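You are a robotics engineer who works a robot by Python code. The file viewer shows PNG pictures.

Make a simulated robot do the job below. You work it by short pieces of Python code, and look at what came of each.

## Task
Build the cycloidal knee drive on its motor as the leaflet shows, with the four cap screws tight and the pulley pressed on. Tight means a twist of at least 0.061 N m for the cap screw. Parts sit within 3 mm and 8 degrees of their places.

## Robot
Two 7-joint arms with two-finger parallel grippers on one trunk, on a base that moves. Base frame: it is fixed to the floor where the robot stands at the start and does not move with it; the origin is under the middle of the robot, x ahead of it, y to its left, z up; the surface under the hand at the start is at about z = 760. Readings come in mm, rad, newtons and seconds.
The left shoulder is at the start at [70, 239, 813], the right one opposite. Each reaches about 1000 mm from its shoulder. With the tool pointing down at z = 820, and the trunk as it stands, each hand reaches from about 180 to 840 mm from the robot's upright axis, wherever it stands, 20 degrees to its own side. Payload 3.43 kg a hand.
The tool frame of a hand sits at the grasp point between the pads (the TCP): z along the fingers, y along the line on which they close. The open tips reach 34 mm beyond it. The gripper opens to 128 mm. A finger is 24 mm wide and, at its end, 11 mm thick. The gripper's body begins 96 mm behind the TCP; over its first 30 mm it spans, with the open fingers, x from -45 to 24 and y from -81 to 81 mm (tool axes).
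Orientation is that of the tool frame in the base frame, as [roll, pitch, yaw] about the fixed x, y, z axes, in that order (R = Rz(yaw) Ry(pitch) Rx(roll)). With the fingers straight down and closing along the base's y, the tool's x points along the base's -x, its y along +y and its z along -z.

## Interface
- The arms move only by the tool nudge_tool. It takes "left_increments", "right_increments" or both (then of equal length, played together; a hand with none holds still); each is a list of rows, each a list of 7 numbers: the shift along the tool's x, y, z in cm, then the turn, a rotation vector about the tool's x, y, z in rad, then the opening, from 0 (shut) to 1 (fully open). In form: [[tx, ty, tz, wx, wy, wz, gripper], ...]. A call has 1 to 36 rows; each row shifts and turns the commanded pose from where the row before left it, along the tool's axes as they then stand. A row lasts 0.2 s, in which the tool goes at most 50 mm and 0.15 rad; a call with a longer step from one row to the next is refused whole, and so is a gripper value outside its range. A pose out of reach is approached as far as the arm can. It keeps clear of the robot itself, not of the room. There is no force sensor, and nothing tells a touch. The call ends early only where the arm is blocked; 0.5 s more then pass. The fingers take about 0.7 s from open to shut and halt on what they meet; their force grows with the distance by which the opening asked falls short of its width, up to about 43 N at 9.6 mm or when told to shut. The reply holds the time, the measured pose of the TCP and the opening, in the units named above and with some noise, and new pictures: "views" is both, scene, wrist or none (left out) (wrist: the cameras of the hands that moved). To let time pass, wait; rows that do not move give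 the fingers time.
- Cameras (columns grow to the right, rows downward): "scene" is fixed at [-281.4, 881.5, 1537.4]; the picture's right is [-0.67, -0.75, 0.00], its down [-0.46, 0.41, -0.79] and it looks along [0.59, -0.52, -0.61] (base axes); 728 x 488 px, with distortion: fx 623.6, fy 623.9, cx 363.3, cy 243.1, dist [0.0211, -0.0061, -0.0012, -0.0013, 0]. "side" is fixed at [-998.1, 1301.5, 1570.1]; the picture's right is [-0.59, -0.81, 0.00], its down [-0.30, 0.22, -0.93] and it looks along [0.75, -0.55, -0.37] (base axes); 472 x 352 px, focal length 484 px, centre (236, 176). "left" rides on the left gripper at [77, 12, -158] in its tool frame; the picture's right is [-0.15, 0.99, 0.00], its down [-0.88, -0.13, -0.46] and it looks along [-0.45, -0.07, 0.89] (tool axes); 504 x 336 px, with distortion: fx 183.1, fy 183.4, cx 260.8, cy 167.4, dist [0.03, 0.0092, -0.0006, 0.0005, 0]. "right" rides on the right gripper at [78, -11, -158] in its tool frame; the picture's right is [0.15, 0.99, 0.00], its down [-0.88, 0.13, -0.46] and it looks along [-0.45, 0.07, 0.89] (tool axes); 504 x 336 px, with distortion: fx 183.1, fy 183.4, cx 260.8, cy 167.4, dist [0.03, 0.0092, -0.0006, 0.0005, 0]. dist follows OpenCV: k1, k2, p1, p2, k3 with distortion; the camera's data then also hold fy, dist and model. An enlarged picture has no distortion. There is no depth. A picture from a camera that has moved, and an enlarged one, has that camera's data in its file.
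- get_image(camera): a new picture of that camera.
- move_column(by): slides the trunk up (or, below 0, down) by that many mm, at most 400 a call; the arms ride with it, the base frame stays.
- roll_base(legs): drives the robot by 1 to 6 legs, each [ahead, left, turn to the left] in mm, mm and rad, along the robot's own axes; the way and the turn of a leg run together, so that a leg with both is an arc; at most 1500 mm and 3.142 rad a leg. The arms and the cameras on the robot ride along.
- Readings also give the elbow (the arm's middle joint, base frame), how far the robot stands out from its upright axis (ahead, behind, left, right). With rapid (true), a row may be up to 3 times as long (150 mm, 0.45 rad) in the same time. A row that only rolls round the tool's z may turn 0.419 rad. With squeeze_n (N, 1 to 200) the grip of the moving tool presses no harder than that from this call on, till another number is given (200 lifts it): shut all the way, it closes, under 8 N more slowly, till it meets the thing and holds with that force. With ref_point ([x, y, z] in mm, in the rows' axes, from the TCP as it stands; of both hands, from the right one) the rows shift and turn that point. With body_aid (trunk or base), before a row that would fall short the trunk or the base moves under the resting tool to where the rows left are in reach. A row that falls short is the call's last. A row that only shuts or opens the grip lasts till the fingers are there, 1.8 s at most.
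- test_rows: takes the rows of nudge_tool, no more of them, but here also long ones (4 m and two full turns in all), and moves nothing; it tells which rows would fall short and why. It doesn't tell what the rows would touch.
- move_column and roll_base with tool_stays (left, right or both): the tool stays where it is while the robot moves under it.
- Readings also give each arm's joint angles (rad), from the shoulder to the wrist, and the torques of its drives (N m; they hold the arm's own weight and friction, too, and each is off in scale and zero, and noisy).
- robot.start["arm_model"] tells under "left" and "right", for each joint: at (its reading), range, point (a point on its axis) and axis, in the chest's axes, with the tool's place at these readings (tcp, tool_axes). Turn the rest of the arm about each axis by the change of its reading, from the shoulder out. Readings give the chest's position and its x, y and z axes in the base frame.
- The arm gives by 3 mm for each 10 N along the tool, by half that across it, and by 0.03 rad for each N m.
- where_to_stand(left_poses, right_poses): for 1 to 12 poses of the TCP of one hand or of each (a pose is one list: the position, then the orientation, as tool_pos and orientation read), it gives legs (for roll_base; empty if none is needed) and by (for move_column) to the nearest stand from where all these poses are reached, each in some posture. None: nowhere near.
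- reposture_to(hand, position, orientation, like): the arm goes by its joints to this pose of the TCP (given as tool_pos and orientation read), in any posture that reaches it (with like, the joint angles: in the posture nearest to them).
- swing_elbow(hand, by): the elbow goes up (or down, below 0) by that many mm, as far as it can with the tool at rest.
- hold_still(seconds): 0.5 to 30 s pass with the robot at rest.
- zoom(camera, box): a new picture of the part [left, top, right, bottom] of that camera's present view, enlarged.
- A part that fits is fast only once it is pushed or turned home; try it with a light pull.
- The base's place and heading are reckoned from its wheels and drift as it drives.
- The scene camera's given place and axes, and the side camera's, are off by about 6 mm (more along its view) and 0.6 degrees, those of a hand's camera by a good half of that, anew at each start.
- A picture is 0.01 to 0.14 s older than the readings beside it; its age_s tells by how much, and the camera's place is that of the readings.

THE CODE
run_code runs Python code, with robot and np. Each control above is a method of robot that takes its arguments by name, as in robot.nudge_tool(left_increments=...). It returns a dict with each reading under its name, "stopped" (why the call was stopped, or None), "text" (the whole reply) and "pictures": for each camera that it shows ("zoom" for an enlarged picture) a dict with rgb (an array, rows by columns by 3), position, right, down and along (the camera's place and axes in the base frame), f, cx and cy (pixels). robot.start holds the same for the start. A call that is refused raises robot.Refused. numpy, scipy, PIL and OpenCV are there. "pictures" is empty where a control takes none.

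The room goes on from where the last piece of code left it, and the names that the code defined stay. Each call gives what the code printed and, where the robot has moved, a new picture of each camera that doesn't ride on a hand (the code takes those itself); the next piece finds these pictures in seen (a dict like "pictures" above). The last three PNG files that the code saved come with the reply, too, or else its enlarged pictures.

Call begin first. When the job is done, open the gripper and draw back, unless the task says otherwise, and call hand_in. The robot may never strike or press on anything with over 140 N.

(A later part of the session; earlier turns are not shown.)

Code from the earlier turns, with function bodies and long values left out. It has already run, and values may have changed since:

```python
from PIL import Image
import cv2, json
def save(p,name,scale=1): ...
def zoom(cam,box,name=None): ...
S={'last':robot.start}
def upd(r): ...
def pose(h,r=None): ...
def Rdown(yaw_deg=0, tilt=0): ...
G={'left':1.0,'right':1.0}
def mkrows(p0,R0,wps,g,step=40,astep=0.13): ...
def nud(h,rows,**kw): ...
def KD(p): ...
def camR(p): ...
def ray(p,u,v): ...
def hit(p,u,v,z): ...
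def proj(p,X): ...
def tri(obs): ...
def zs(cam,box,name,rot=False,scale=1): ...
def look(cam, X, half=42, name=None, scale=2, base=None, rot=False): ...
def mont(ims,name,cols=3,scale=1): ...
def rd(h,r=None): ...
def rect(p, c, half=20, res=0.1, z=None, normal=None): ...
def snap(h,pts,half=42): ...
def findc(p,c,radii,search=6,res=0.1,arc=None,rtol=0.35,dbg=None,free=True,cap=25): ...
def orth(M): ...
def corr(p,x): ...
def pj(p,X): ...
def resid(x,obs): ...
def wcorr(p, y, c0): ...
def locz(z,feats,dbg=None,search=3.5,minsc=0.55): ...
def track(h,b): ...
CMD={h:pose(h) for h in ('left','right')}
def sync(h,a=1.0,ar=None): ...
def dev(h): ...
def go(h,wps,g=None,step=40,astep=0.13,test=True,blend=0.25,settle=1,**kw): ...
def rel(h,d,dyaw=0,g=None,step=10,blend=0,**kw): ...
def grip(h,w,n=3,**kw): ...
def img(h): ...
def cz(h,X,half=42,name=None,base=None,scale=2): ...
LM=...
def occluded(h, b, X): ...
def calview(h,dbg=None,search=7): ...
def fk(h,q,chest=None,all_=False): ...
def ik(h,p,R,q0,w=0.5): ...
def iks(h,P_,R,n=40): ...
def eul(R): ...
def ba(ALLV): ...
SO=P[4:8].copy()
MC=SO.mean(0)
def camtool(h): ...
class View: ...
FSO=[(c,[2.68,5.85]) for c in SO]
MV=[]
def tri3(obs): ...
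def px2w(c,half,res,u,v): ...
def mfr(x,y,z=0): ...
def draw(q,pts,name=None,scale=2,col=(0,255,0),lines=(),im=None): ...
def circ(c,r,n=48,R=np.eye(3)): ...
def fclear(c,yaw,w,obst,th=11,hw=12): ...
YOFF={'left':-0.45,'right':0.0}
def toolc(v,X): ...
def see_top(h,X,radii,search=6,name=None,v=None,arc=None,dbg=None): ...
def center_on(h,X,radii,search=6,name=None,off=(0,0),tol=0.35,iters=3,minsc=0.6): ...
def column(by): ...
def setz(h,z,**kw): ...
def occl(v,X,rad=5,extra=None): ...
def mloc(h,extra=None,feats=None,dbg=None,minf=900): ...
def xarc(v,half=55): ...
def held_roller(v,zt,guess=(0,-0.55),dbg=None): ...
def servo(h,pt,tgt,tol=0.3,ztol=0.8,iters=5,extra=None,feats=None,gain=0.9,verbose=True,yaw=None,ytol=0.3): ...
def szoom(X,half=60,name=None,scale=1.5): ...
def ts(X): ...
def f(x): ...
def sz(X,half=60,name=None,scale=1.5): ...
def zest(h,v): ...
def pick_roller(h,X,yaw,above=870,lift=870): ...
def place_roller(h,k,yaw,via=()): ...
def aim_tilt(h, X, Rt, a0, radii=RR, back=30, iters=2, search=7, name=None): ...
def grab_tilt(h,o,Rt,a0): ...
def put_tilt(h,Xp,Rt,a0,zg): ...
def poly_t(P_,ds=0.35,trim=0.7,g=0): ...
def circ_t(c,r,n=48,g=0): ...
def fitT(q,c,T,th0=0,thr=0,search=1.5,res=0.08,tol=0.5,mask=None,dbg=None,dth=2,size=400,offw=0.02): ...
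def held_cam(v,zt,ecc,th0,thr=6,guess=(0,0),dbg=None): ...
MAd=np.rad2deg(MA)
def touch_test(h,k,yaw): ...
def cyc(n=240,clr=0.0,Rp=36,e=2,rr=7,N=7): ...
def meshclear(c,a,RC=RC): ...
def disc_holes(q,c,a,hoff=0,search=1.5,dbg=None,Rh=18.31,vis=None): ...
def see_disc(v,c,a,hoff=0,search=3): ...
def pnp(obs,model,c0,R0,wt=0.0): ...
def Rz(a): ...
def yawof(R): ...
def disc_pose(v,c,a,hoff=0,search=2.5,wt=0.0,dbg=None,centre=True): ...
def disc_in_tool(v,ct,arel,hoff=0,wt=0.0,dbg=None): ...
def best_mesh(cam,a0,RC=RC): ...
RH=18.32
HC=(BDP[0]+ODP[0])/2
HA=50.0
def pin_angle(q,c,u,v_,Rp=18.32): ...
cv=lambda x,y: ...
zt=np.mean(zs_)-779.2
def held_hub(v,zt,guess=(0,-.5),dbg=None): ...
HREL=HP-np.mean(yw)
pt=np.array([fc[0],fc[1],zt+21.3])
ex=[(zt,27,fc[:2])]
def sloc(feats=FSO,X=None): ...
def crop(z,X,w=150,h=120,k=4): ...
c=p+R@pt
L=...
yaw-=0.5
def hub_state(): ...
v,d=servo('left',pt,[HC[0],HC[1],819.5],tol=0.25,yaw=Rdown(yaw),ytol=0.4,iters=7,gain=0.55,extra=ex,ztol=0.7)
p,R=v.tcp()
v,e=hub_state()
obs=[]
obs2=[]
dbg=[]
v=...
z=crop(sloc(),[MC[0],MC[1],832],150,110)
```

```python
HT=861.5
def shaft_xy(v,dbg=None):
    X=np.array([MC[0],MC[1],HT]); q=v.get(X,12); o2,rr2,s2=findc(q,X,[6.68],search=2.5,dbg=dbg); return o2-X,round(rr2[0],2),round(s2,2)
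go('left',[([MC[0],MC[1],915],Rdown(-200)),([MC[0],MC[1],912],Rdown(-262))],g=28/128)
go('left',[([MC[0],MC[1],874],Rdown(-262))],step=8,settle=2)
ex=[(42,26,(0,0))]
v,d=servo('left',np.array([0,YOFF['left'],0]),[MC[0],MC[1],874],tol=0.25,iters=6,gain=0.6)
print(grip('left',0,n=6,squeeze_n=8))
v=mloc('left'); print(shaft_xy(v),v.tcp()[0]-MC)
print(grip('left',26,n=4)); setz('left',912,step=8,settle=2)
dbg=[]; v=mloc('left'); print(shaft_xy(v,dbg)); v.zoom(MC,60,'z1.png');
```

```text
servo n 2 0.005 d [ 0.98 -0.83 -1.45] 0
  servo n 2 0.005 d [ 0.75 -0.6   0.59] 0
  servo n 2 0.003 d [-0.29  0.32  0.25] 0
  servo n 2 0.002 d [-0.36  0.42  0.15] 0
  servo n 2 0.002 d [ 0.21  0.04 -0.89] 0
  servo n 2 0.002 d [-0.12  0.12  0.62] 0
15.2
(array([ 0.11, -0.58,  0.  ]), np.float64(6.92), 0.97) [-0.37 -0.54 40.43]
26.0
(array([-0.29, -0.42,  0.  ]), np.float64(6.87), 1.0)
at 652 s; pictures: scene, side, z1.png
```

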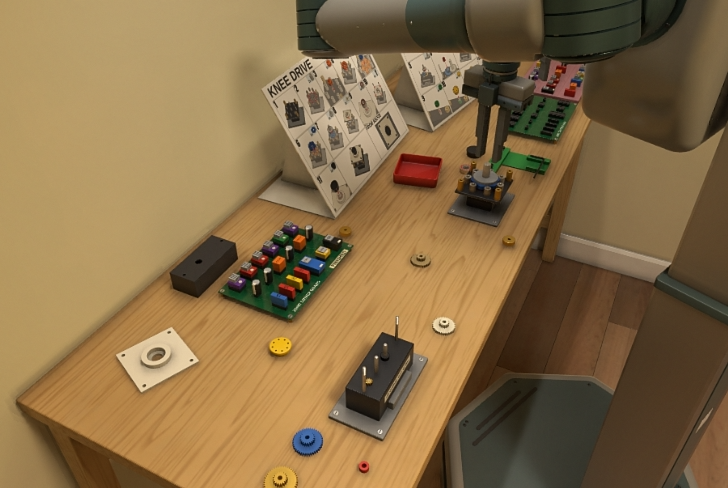

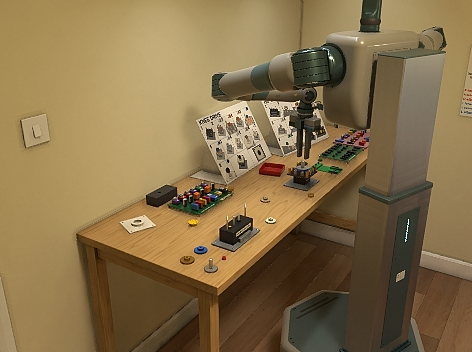

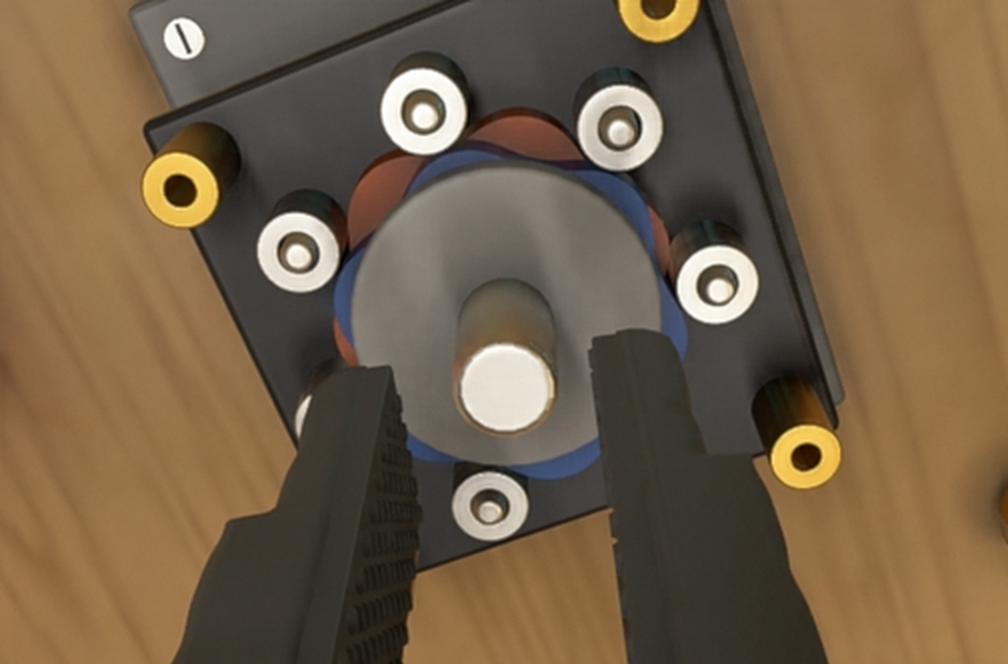

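```python
go('left',[([MC[0],MC[1],930],Rdown(-262))],g=1.0)
LV=[]
for (dx,dy,yaw_) in [(10,-30,-250),(30,-20,-160),(-10,30,-110),(20,-40,-340)]:
    go('left',[([MC[0]+dx,MC[1]+dy,930],Rdown(yaw_+0))] if abs(yaw_-yawof(CMD['left'][1]))%360<170 and yaw_!=-340 else [([MC[0],MC[1],930],Rdown(-220)),([MC[0]+dx,MC[1]+dy,930],Rdown(yaw_))],settle=2)
    v=mloc('left'); LV.append(v); v.zoom([MC[0],MC[1],790],95)
    for X in ([445,-165,785],[468,-228,785],[250,17,765]):
        if not occluded('left',v.raw,X): v.zoom(X,42)
    print(v.n,S['last']['left_joint angles'])
mont([rect(v.c([z for z in v.zs if z['f']<600][0]),[MC[0],MC[1],762],85,0.4) for v in LV],'m.png',4)
```

```text
4 [1.307, 0.079, -1.751, 2.009, -1.899, 1.508, 0.747]
4 [1.143, 0.129, -1.566, 1.991, -1.988, 1.691, 2.187]
3 [0.897, 0.211, -1.382, 2.18, -2.135, 1.939, 3.018]
3 [1.464, 0.017, -1.902, 1.963, -1.808, 1.311, -0.796]
at 669 s; pictures: scene, side, m.png
```

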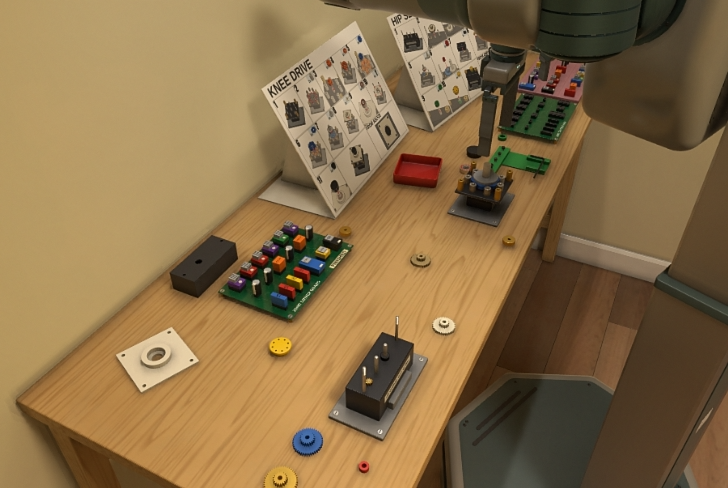

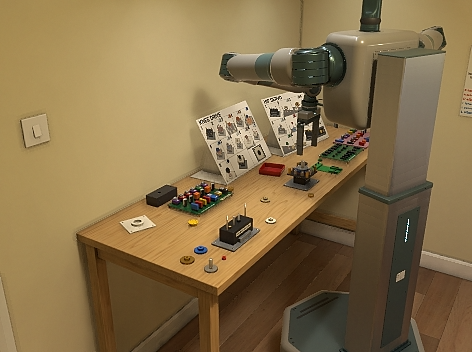

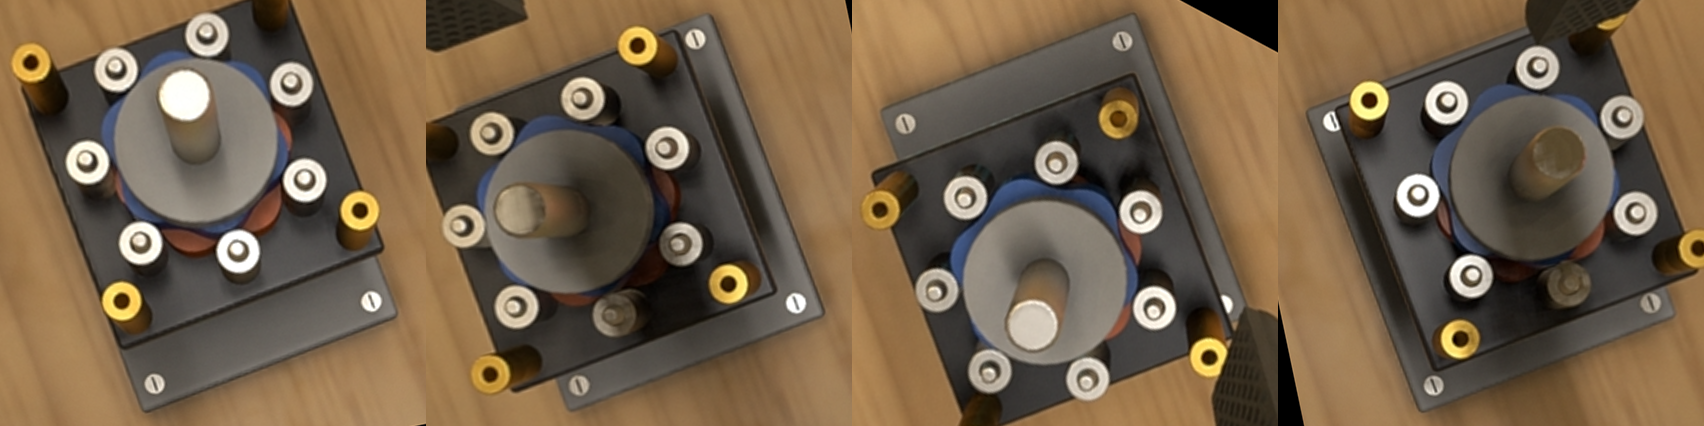

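```python
def multi(X,radii,views,search=3,minsc=0.65,dbg=None,r=6):
    for it in range(2):
        obs=[];rs=[]
        for v in views:
            q=v.best(X,r)
            if q is None: continue
            o,rr,s=findc(q,X,radii,search=search if it==0 else 1.5,dbg=dbg if it else None)
            if s>minsc: obs.append((q,o)); rs.append(rr)
        if len(obs)<2: print('few',len(obs)); return (obs[0][1] if obs else X)
        X,e=tri3(obs)
    print(X,Rz(-MAd)@(X-MC),e,np.mean(rs,0)); return X
c0=[MC[0],MC[1],762]; BS=[]
for u,v_ in [(154,384),(371,301),(696-426,39),(905-852,123)]:
    BS.append(multi(px2w(c0,85,0.4,u,v_),[4.0],LV+MV,minsc=0.75))
mont([rect(v.best([445,-165,785]),[455,-190,785],60,0.2) for v in LV if v.best([445,-165,785])],'m.png',4)
X=np.array([450,675.6,762.])
go('left',[([390,100,950],Rdown(-250)),([380,400,950],Rdown(-160)),([420,660,930],Rdown(-90)),([440,665,880],Rdown(-90))],settle=2)
vC=View('left'); q=vC.zoom(X,65,'z1.png'); Image.fromarray(rect(q,X,70,0.15)).save('m2.png'); print(S['last']['left_joint angles'])
```

```text
[ 352.93 -121.51  764.01] [-46.36 -55.75 -69.38] [0.33 0.41 0.51 1.79 0.62] [3.76]
[439.44 -88.92 764.49] [ 46.08 -56.05 -68.91] [0.1  0.1  0.06 0.08] [3.84]
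[399.49  15.86 764.35] [ 45.99  56.1  -69.04] [0.08 0.01 0.04 0.03] [3.84]
[313.5  -16.88 764.75] [-46.03  56.06 -68.65] [0.04 0.06 0.06 0.06] [3.86]
[1.112, 1.456, -1.623, 1.541, -1.609, 1.058, 1.665]
at 678 s; pictures: scene, side, z1.png, m2.png
```

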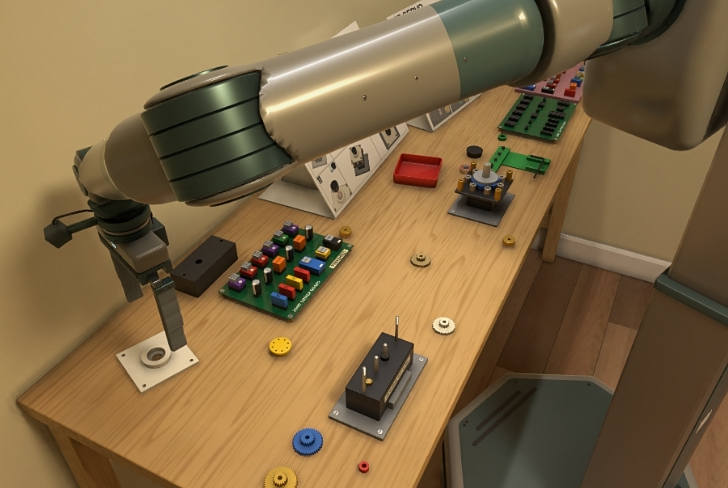

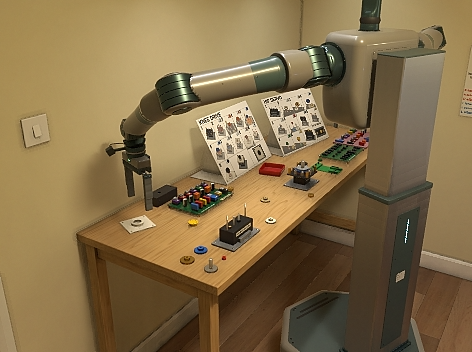

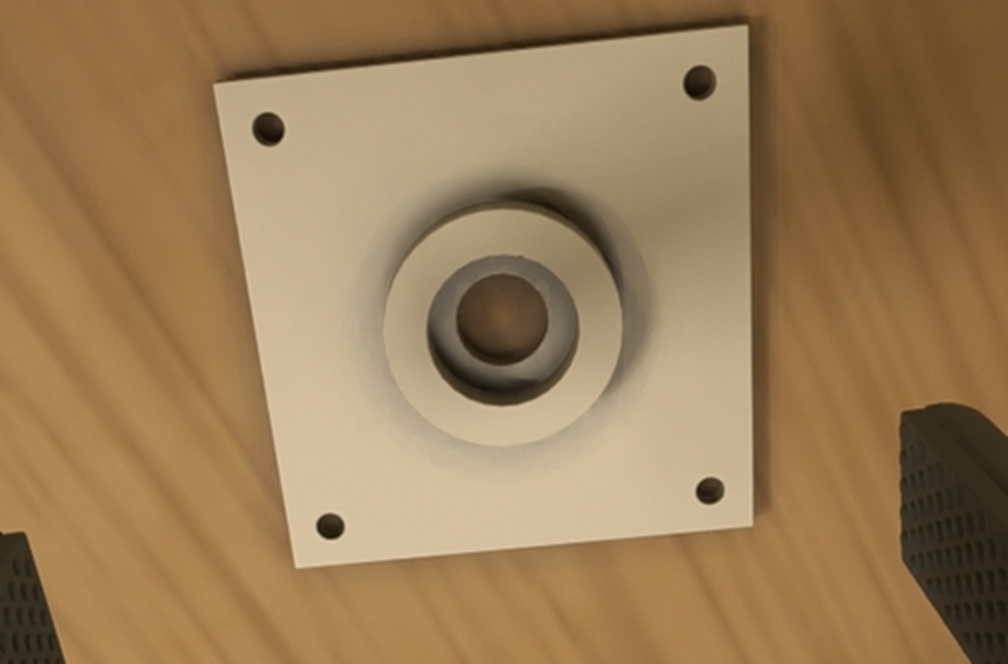

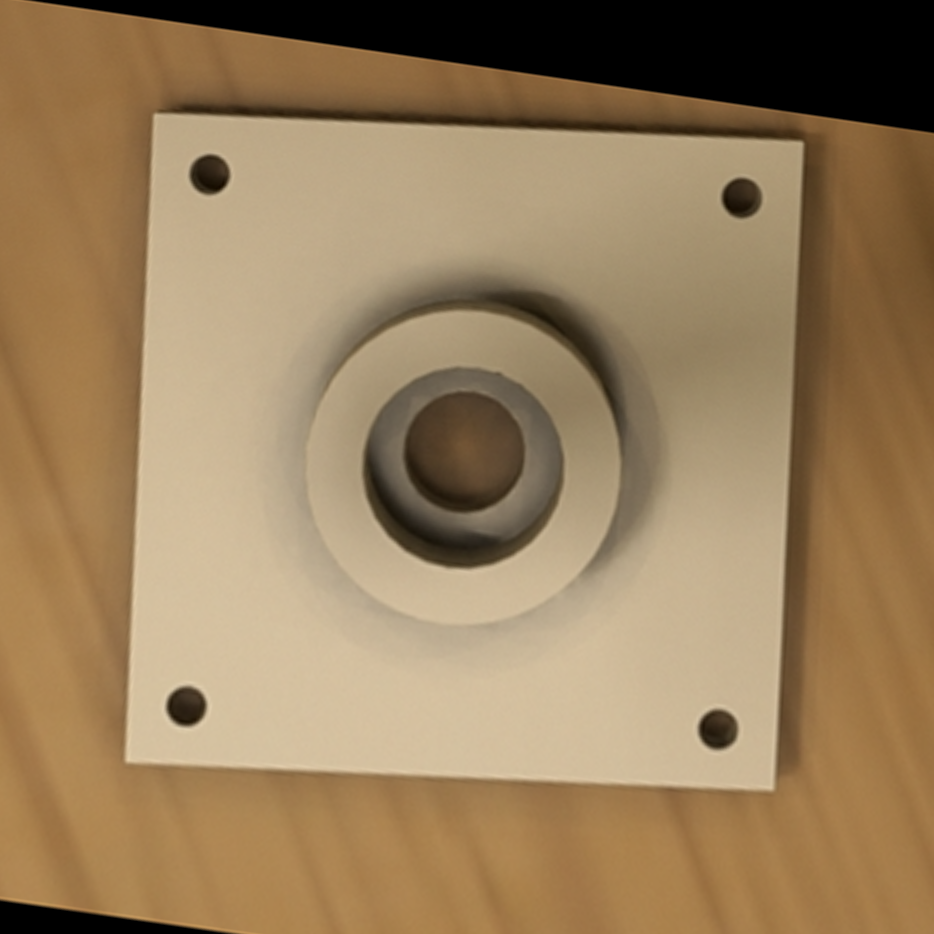

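```python
FBS=[(mfr(x,y,764.5),[3.84]) for x,y in [(-46,-56),(46,-56),(46,56),(-46,56)]]
CH=[np.array([40.*a,40.*b,0]) for a,b in [(-1,-1),(-1,1),(1,1),(1,-1)]]
def cover_pose(v,c,a,search=2.5,wt=0.0,dbg=None,skip=True,extra=()):
    obs=[];model=[];rs=[]
    for m in CH:
        X=np.array(c)+Rz(a)@m
        if skip and occl(v,X,2): continue
        q=v.get(X,6); oh,rh,sh=findc(q,X,[2.95],search=search,res=0.08,dbg=dbg)
        if sh>0.6: obs.append((q,pj(q,oh)[0])); model.append(m); rs.append(rh[0])
    c2,R2,e=pnp(obs,model,np.array(c,float),Rz(a),wt)
    return c2,R2,e,len(obs),np.mean(rs)
def ang(R): return np.rad2deg(np.arctan2(R[1,0],R[0,0]))
cc=px2w(X,70,0.15,464,452); dbg=[]
c2,R2,e,n,rh=cover_pose(vC,cc,-2.5,search=3,dbg=dbg); print(c2,ang(R2),np.rad2deg(R2[:2,2]),e,n,rh)
q=vC.get(c2,26); ob,rb,sb=findc(q,c2+[0,0,8],[14.5,23.],search=3,dbg=dbg,rtol=0.6); print(ob-c2,rb,sb)
# height at which the boss circle is concentric
o_=q['position']; dd=ob-o_; t=((c2[:2]-o_[:2])@dd[:2])/(dd[:2]@dd[:2]); print('boss top',(o_+t*dd)-c2, rb*t)
oi,ri,si=findc(q,c2+[0,0,0],[9.],search=3,dbg=dbg,rtol=0.6); dd=oi-o_; t=((c2[:2]-o_[:2])@dd[:2])/(dd[:2]@dd[:2]); print('floor',(o_+t*dd)-c2,ri*t,si)
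CA=ang(R2); yawg=CA-135
go('left',[([c2[0],c2[1],870],Rdown(yawg)),([c2[0],c2[1],825],Rdown(yawg))],g=62/128,step=15,settle=2)
v=View('left'); c3,R3,e,n,rh=cover_pose(v,c2,CA,search=3,dbg=dbg); print(c3,ang(R3),np.rad2deg(R3[:2,2]),e,n,rh,toolc(v,c3))
q=v.get(c3,26); ob,rb,sb=findc(q,c3+[0,0,8],[14.5,23.],search=3,dbg=dbg,rtol=0.6); o_=q['position']; dd=ob-o_; t=((c3[:2]-o_[:2])@dd[:2])/(dd[:2]@dd[:2]); print('boss top',(o_+t*dd)-c3, rb*t,sb)
mont(dbg,'m.png',6,0.8)
```

```text
[449.63 677.67 761.64] -2.525393652712983 [ 0.06 -0.22] 0.003770376175859343 4 2.9757540808572074
[-0.02 -0.23  8.  ] [14.72 22.95] 0.9855251312255859
boss top [-0.    0.    8.89] [14.67 22.87]
floor [ 0.01 -0.   -0.03] [9.13] 0.9994667768478394
[448.82 677.5  761.8 ] -2.5083630772378633 [0.51 0.46] 1.2197441775277462e-06 2 3.0008132021677647 [-1.16 -1.58 62.47]
boss top [ 0.09 -0.14  9.14] [14.74 22.94] 0.8846918940544128
at 682 s; pictures: scene, side, m.png
```

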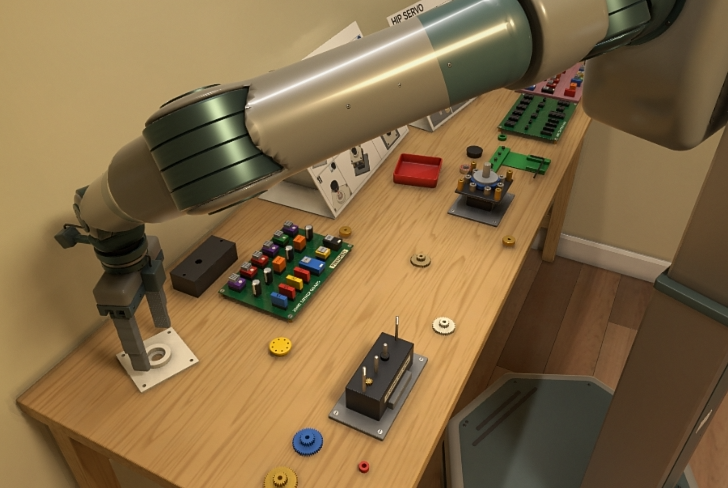

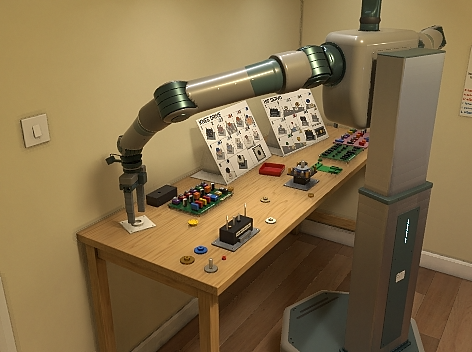

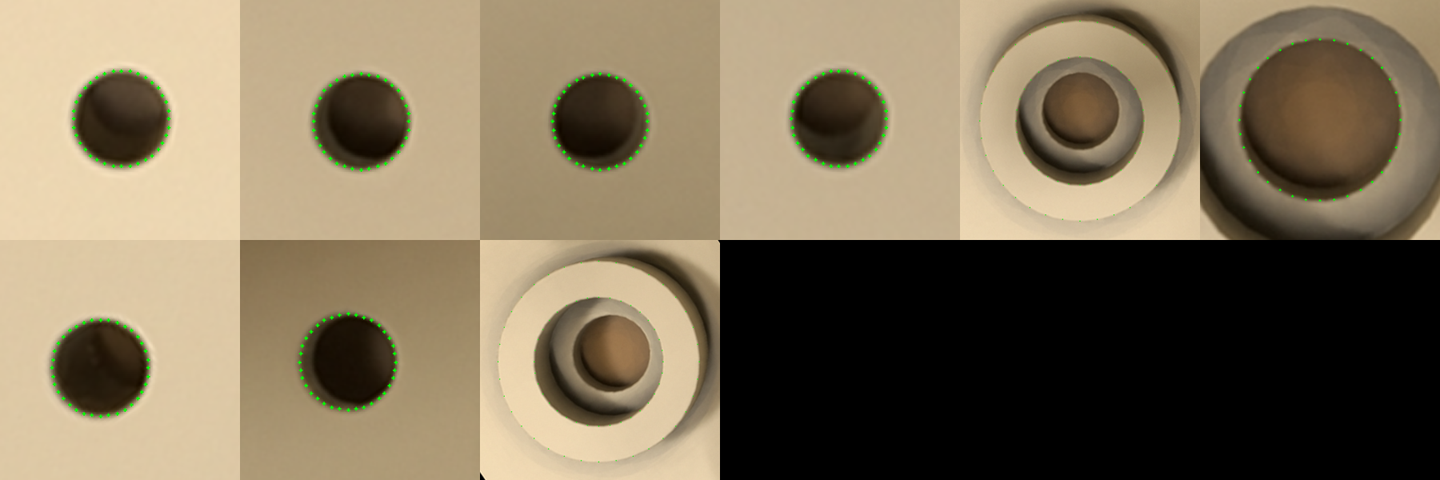

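```python
def cover_pose(v,c,a,search=2.5,wt=0.0,dbg=None,skip=True,boss=True):
    obs=[];model=[]
    for m in CH:
        X=np.array(c)+Rz(a)@m
        if skip and occl(v,X,0.5): continue
        q=v.get(X,6); oh,rh,sh=findc(q,X,[2.97],search=search,res=0.08,dbg=dbg)
        if sh>0.65: obs.append((q,pj(q,oh)[0])); model.append(m)
    nh=len(obs)
    if boss:
        X=np.array(c)+[0,0,9]; q=v.get(X,16); oh,rh,sh=findc(q,X,[14.7],search=search,dbg=dbg)
        if sh>0.6: obs.append((q,pj(q,oh)[0])); model.append(np.array([0,0,9.]))
    c2,R2,e=pnp(obs,model,np.array(c,float),Rz(a),wt)
    return c2,R2,e,nh
def cover_in_tool(v,ct,arel,wt=0,dbg=None):
    p,R=v.tcp(); c2,R2,e,n=cover_pose(v,p+R@ct,arel+yawof(R),wt=wt,dbg=dbg)
    a=ang(R2)-yawof(R)
    return R.T@(c2-p),(a-arel+180)%360-180+arel,np.rad2deg((R.T@R2)[:2,2]),round(e,3),n
grip('left',56,n=3)
d=toolc(v,c3)-[0,YOFF['left'],38.2]; rel('left',v.tcp()[1]@d,step=6,settle=2)
for i in range(4):
    v=View('left'); ct,ar,tl,e,n=cover_in_tool(v,[0,-.5,38],135,wt=30); print(ct,ar,tl,e,n)
    d=ct-[0,YOFF['left'],38.2]
    if abs(d[1])<0.5 and abs(d[2])<0.7 and abs(d[0])<0.8: break
    rel('left',v.tcp()[1]@d*0.8,settle=2)
print(grip('left',0,n=7,squeeze_n=25))
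rel('left',[0,0,25],step=4,settle=2)
dbg=[]; v=View('left'); ct,ar,tl,e,n=cover_in_tool(v,ct,135,dbg=dbg); print(ct,ar,tl,e,n); mont(dbg,'m.png',5,0.8); v.zoom(v.tcp()[0]+v.tcp()[1]@ct,90,'z1.png');
```

```text
[-0.41 -0.59 37.39] 135.07438630228893 [ 0.18 -0.17] 0.011 4
[-0.38 -1.   36.91] 135.08275069158296 [ 0.2  -0.17] 0.01 4
[-0.31 -0.51 37.77] 135.09053526995046 [ 0.24 -0.14] 0.017 4
44.6
[-0.13 -0.49 37.49] 135.12218814229624 [0.13 0.17] 0.018 4
at 691 s; pictures: scene, side, m.png, z1.png
```

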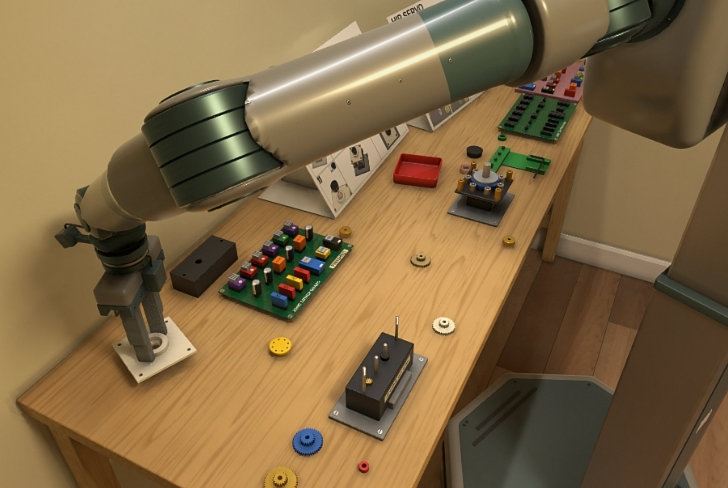

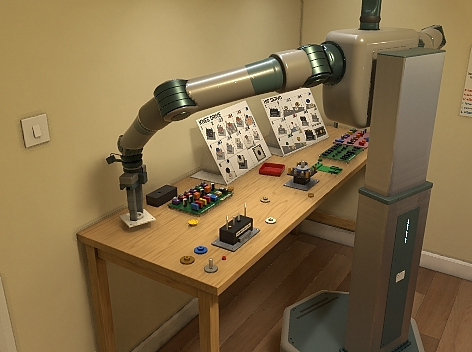

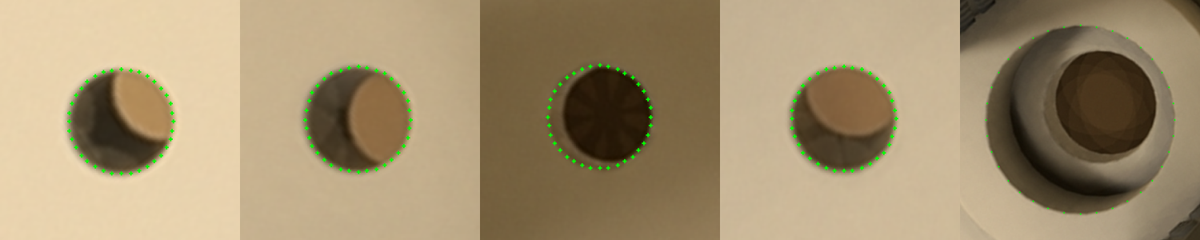

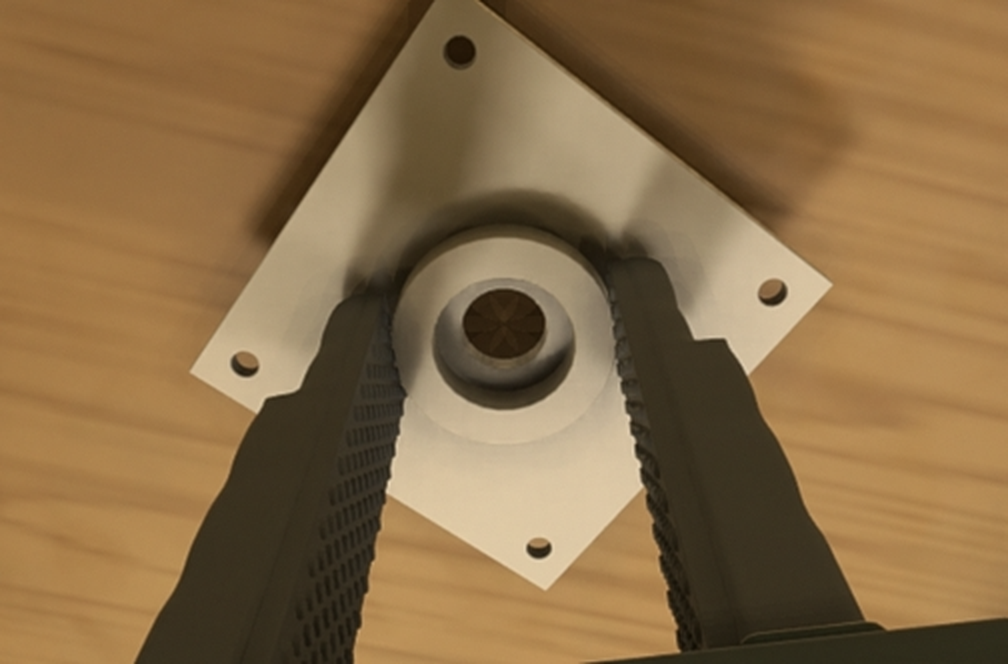

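```python
occl0=occl
def occl(v,X,rad=5,extra=None):
    if callable(extra): return occl0(v,X,rad) or extra(v,X,rad)
    return occl0(v,X,rad,extra)
def motor_hides(cam,X,rad,ztop=810.):
    for z in (ztop-4,ztop):
        t=(z-cam[2])/(X[2]-cam[2]); q=Rz(-MAd)@(cam+t*(np.array(X)-cam)-MC)
        if t<1 and max(abs(q[0]),abs(q[1]))<49+rad*0.9: return True
    return False
def exC(v,X,rad):
    p,R=v.tcp(); cam=v.base['position']
    if motor_hides(cam,X,rad): return True
    c=p+R@ct; t=(c[2]-cam[2])/(X[2]-cam[2]); q=Rz(-(yawof(R)+ar))@(cam+t*(np.array(X)-cam)-c)
    return max(abs(q[0]),abs(q[1]))<49+rad*0.8
FEXT=FBS+[LM['bear'],LM['gring']]
yaw=MAd-ar-90; pt=ct+[0,0,4]
go('left',[([449,677,880],None),([400,500,930],Rdown(-160)),([390,200,945],Rdown(yaw)),([MC[0],MC[1],945],Rdown(yaw))],step=25)
go('left',[([MC[0],MC[1],HT+pt[2]+9],Rdown(yaw))],step=10,settle=2)
dbg=[]; v=mloc('left',extra=exC,feats=FEXT,dbg=dbg); print(v.n,v.e,v.shift); print(cover_in_tool(v,ct,135))
v,d=servo('left',pt,[MC[0]-.15,MC[1]-.2,HT+2],tol=0.3,yaw=Rdown(yaw),ytol=0.3,iters=6,gain=0.6,extra=exC,feats=FEXT)
mont(dbg,'m.png',5,0.8); v.zoom([MC[0],MC[1],830],120,'z1.png');
```

```text
3 0.03546722467664769 [-0.52  0.28  0.84]
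(array([-0.11, -0.49, 37.58]), np.float64(135.1101634041234), array([0.22, 0.16]), np.float64(0.027), 4)
  servo n 3 0.036 d [ 2.4  -1.6  -6.72] 0.01
  servo n 3 0.016 d [ 0.6   0.16 -0.57] -0.01
  servo n 3 0.03 d [0.29 0.13 0.74] 0.0
  servo n 3 0.027 d [ 0.87 -0.01  0.03] 0.05
  servo n 3 0.027 d [ 0.33 -0.77 -0.29] 0.01
  servo n 3 0.024 d [-0.31 -0.51  0.41] -0.01
at 704 s; pictures: scene, side, m.png, z1.png
```

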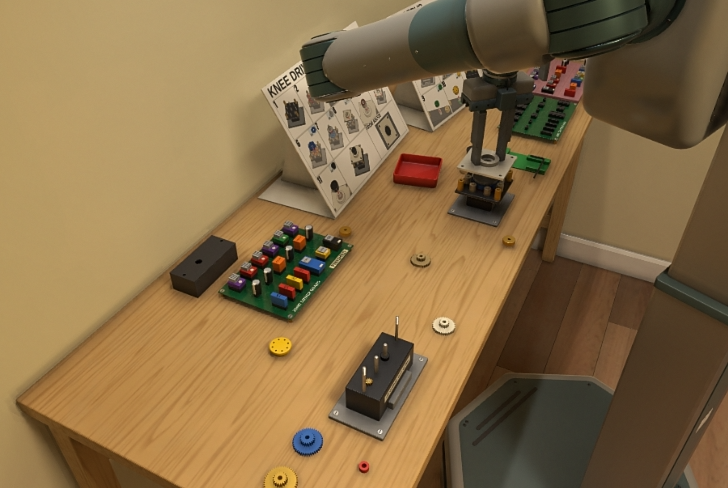

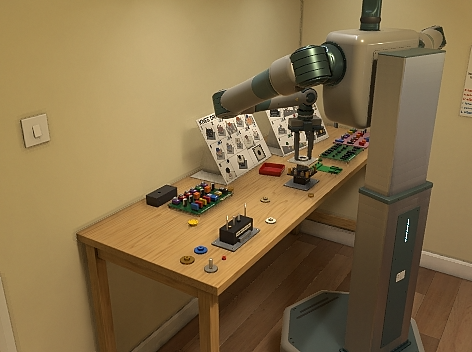

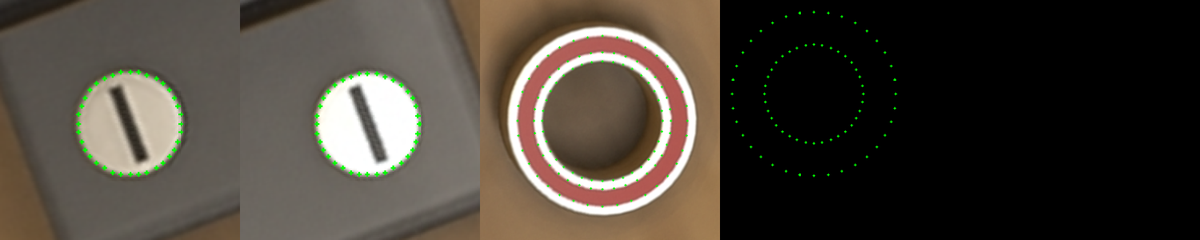

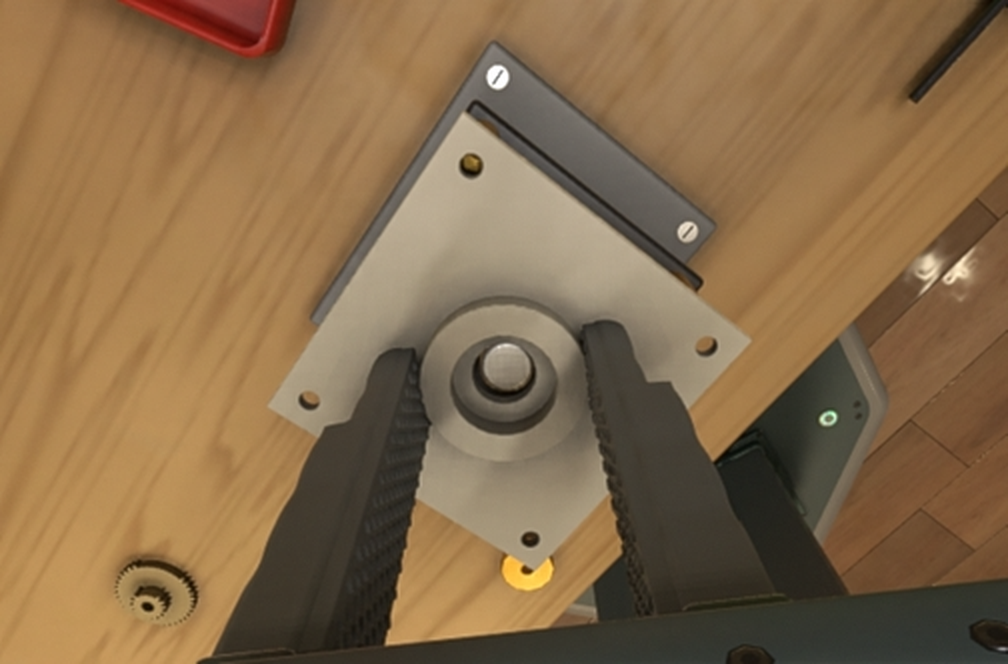

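```python
FEXT=FBS+[LM['bear']]
rel('left',[d[0]*.5,d[1]*.5,-8],step=1.5,settle=1)
rel('left',[0,0,-19.5],step=2.5,settle=2)
v=mloc('left',extra=exC,feats=FEXT); res_=cover_in_tool(v,ct,135); print(res_,v.tcp()[0]+v.tcp()[1]@pt-MC)
pt=res_[0]+[0,0,4]; yaw=MAd-res_[1]-90
v,d=servo('left',pt,[MC[0],MC[1],834.6],tol=0.2,ztol=0.6,yaw=Rdown(yaw),ytol=0.15,iters=12,gain=0.5,extra=exC,feats=FEXT)
rel('left',[0,0,-2+d[2]],step=2,settle=2)
v=mloc('left',extra=exC,feats=FEXT); c2,R2,e,n=cover_pose(v,[MC[0],MC[1],837.4],MAd); print(c2-MC,ang(R2)-MAd,np.rad2deg(R2[:2,2]),e,n,dev('left'))
```

```text
(array([-0.09, -0.48, 37.46]), np.float64(135.10879374481806), array([0.16, 0.17]), np.float64(0.019), 4) [-0.45  0.1   3.18]
  servo n 3 0.01 d [ 0.41 -0.07 -1.99] 0.01
  servo n 3 0.022 d [-0.03  0.26 -0.29] 0.05
  servo n 3 0.023 d [ 0.04  0.31 -0.28] 0.03
  servo n 3 0.023 d [ 0.05  0.31 -0.26] 0.02
  servo n 3 0.022 d [-0.68 -0.21 -0.31] 0.04
  servo n 3 0.026 d [-0.81 -0.26 -0.33] 0.02
  servo n 3 0.014 d [0.25 0.16 0.04] -0.02
  servo n 3 0.01 d [0.35 0.18 0.09] -0.05
  servo n 3 0.011 d [0.37 0.17 0.08] -0.05
  servo n 3 0.022 d [-0.24 -0.36 -0.21] 0.05
  servo n 3 0.024 d [-0.52 -0.4  -0.26] 0.05
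  servo n 3 0.019 d [-0.23  0.54 -0.3 ] 0.03
[-0.26 -0.83  5.22] 0.01644229667822117 [-0.13 -0.01] 0.030896640992764682 4 (array([-0.63,  1.54,  2.01]), array([-0.13, -0.16,  0.02]))
at 716 s; pictures: scene, side, 2028_zoom.png, 2029_zoom.png, 2030_zoom.png
```

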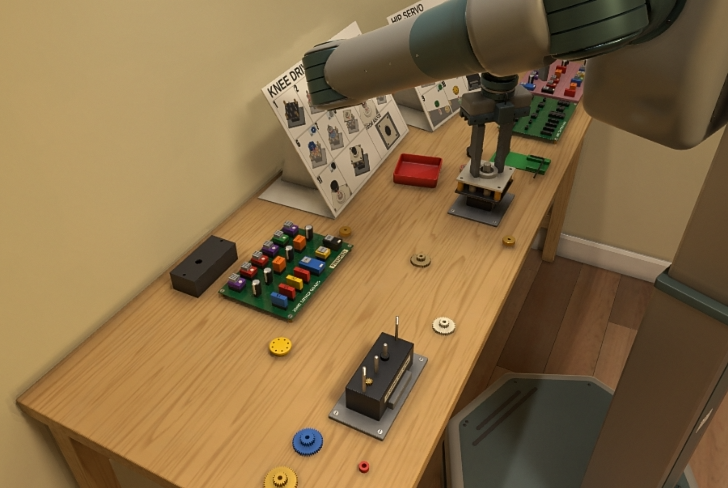

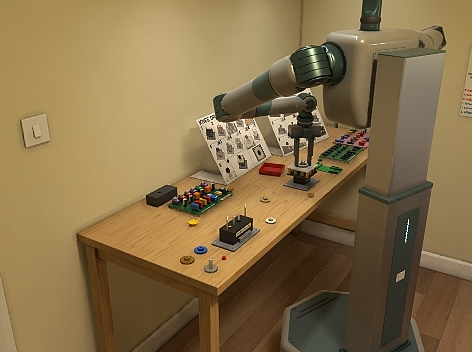

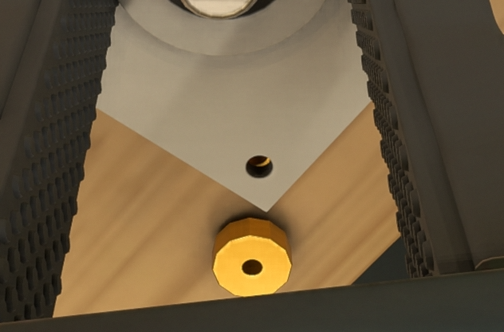

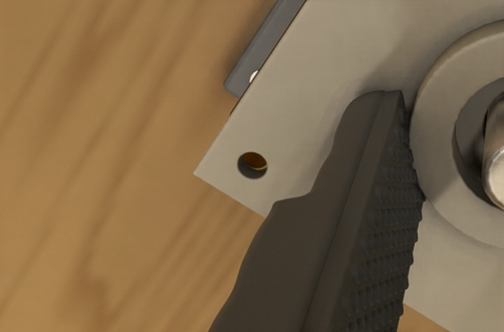

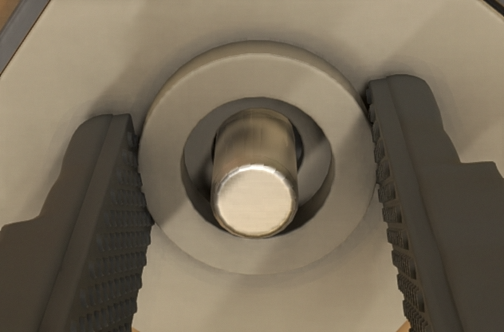

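```python
def hole_views(v,c2,a,zp=833.4):
    ims=[]
    for k,m in enumerate(CH):
        X=c2+Rz(a)@m; q=v.get(X,6); c=np.array([SO[k][0],SO[k][1],zp]); im=rect(q,c,6,0.03)
        im=np.ascontiguousarray(np.clip(im*1.5,0,255).astype(np.uint8)); cv2.circle(im,(200,200),int(2.68/0.03),(0,255,0),1); ims.append(im)
    return ims
mont(hole_views(v,c2,ang(R2)),'m.png',4)
z=crop(sloc(FBS),[MC[0],MC[1],825],190,130); z['rgb']=np.clip(z['rgb']*1.3,0,255).astype(np.uint8)
sq=lambda zz:[mfr(48.75*a,48.75*b,zz) for a,b in [(-1,-1),(-1,1),(1,1),(1,-1),(-1,-1)]]
draw(z,[],'z1.png',scale=4,lines=[sq(837.4),sq(833.4)[1:3]]);
```

```text
scene 2 [ 0.18 -0.75] [0.31 0.07]
at 716 s; pictures: m.png, z1.png
```

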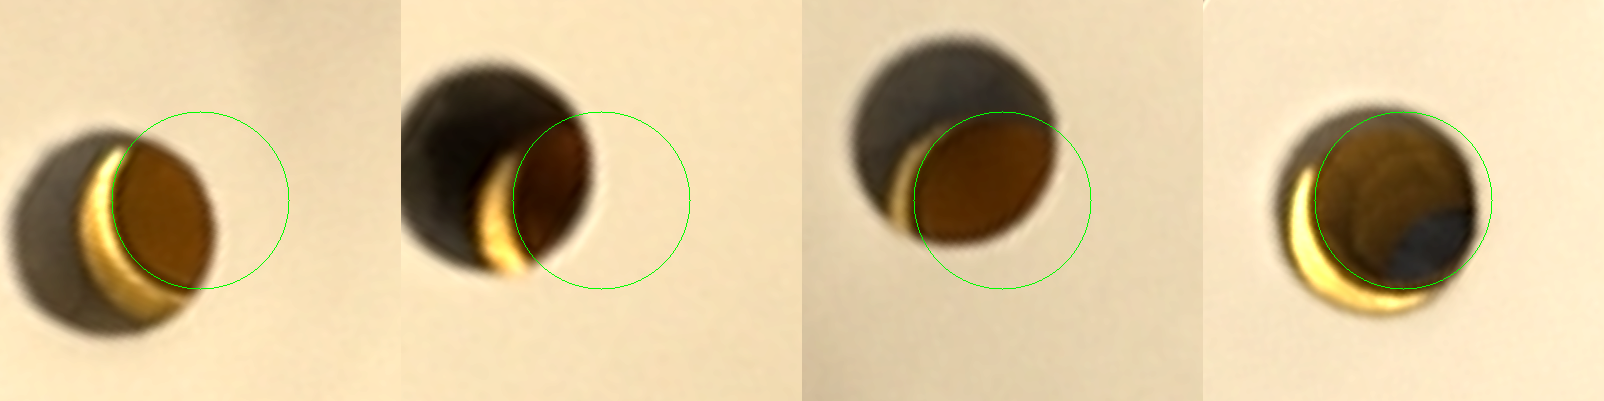

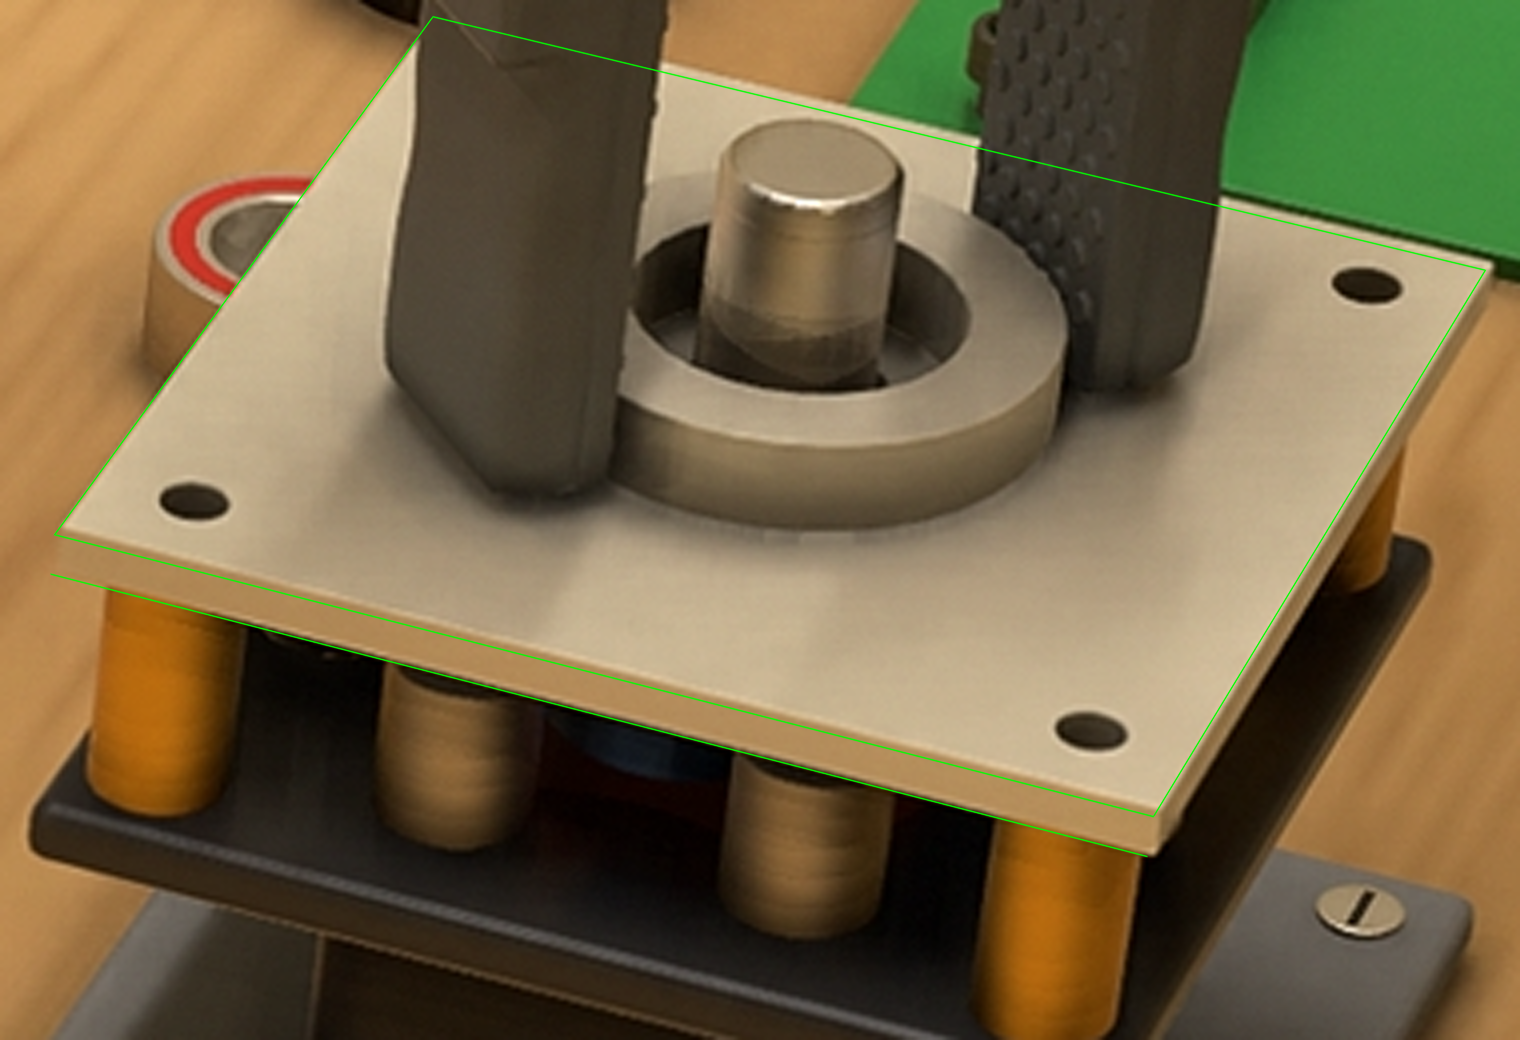

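```python
CZ=838.4
pt=res_[0].copy()
rel('left',[0,0,0.7],settle=2)
for i in range(14):
    v=mloc('left',extra=exC,feats=FEXT); p,R=v.tcp(); d=np.array([MC[0],MC[1],CZ])-(p+R@pt); dy=MAd-(yawof(R)+res_[1]); dy=(dy+45)%90-45
    print(d,round(dy,2),dev('left')[0])
    if np.linalg.norm(d[:2])<0.15 and abs(dy)<0.12: break
    rel('left',[d[0]*0.6,d[1]*0.6,0],dyaw=dy*0.7 if abs(dy)>0.08 else 0,settle=2)
c2,R2,e,n=cover_pose(v,[MC[0],MC[1],CZ],MAd); print(c2-MC,ang(R2)-MAd,np.rad2deg(R2[:2,2]))
mont(hole_views(v,c2,ang(R2)),'m.png',4)
```

```text
[-0.2   0.76 -0.06] 0.07 [-0.13  1.54  1.21]
[-0.32  0.65 -0.06] 0.01 [-0.02  1.29  1.21]
[-0.11  0.25 -0.01] -0.0 [-0.03  1.3   1.21]
[-0.15 -0.27  0.07] 0.02 [-0.46  0.35  1.71]
[ 0.22 -0.31  0.01] -0.0 [-0.77  0.51  1.71]
[-0.04 -0.58  0.18] 0.06 [-0.4   0.9   1.61]
[-0.28 -0.36  0.21] 0.06 [-0.28  0.95  1.61]
[-0.38 -0.04  0.2 ] 0.03 [-0.01  0.76  1.61]
[-0.42  0.17  0.22] 0.03 [0.21 0.78 1.51]
[-0.11 -0.01  0.27] -0.0 [0.07 0.78 1.51]
[0.06 0.02 5.1 ] -0.01603519193051639 [-0.09  0.04]
at 723 s; pictures: scene, side, m.png
```

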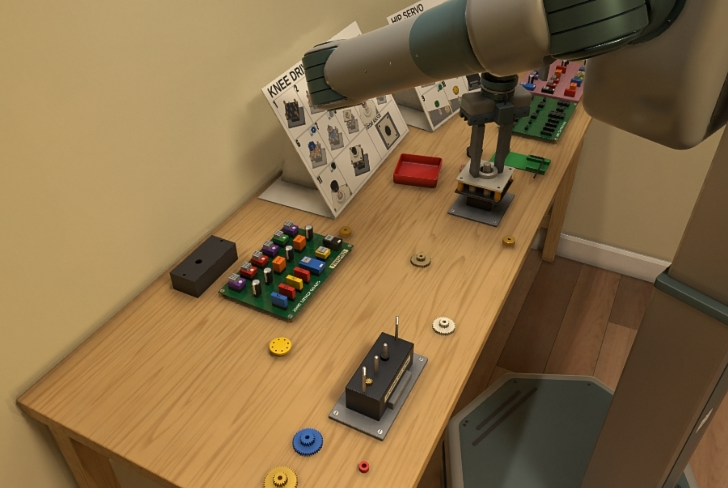

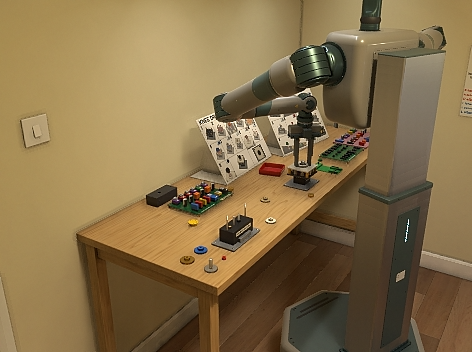

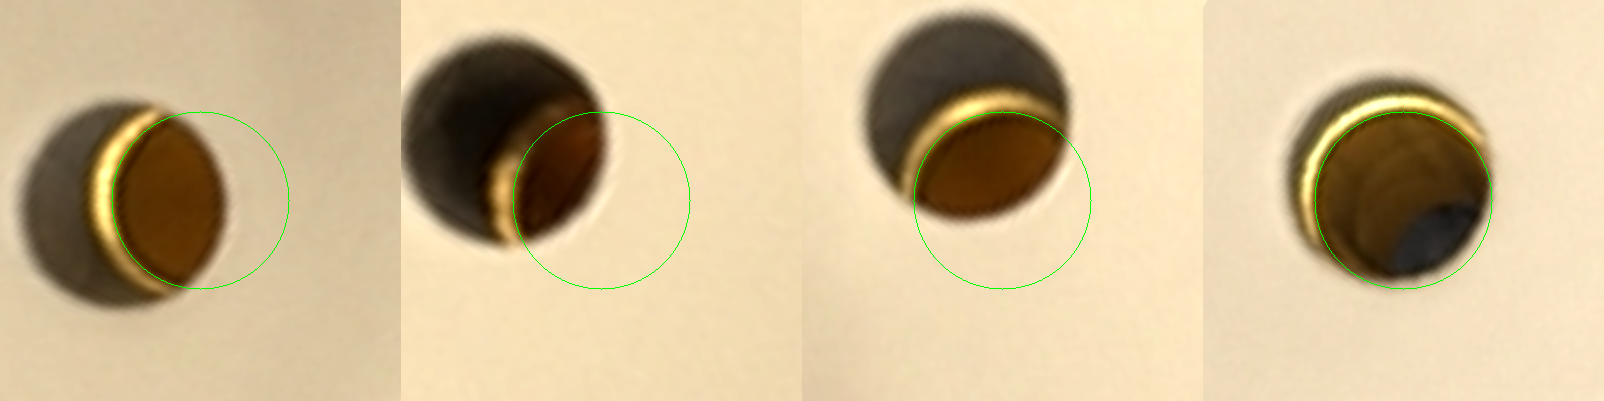

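```python
G['left']=52/128
nud('left',[[0,0,0,0,0,0,G['left']],[0,0,-0.05,0,0,0,G['left']],[0,0,-0.1,0,0,0,G['left']]]); CMD['left']=(CMD['left'][0]+[0,0,1.5],CMD['left'][1])
setz('left',915,step=6,settle=1); grip('left',110,n=4)
def exM(v,X,rad):
    cam=v.base['position']
    if X[2]>830: return False
    return motor_hides(cam,X,rad) or motor_hides(cam,X,rad,838.4)
def cover_check(h):
    v=mloc(h,extra=exM,feats=FEXT); c2,R2,e,n=cover_pose(v,[MC[0],MC[1],CZ],MAd); print('cover',v.n,c2-[MC[0],MC[1],CZ],round(ang(R2)-MAd,2),np.rad2deg(R2[:2,2]),round(e,3),n)
    return v,c2,R2
v,c2,R2=cover_check('left'); print(shaft_xy(v))
mont(hole_views(v,c2,ang(R2)),'m.png',4); v.zoom([MC[0],MC[1],840],75,'z1.png');
```

```text
cover 3 [ 0.02 -0.04  0.05] -0.01 [-0.   -0.04] 0.012 4
(array([-0.  , -0.32,  0.  ]), np.float64(6.75), 1.0)
at 728 s; pictures: scene, side, m.png, z1.png
```

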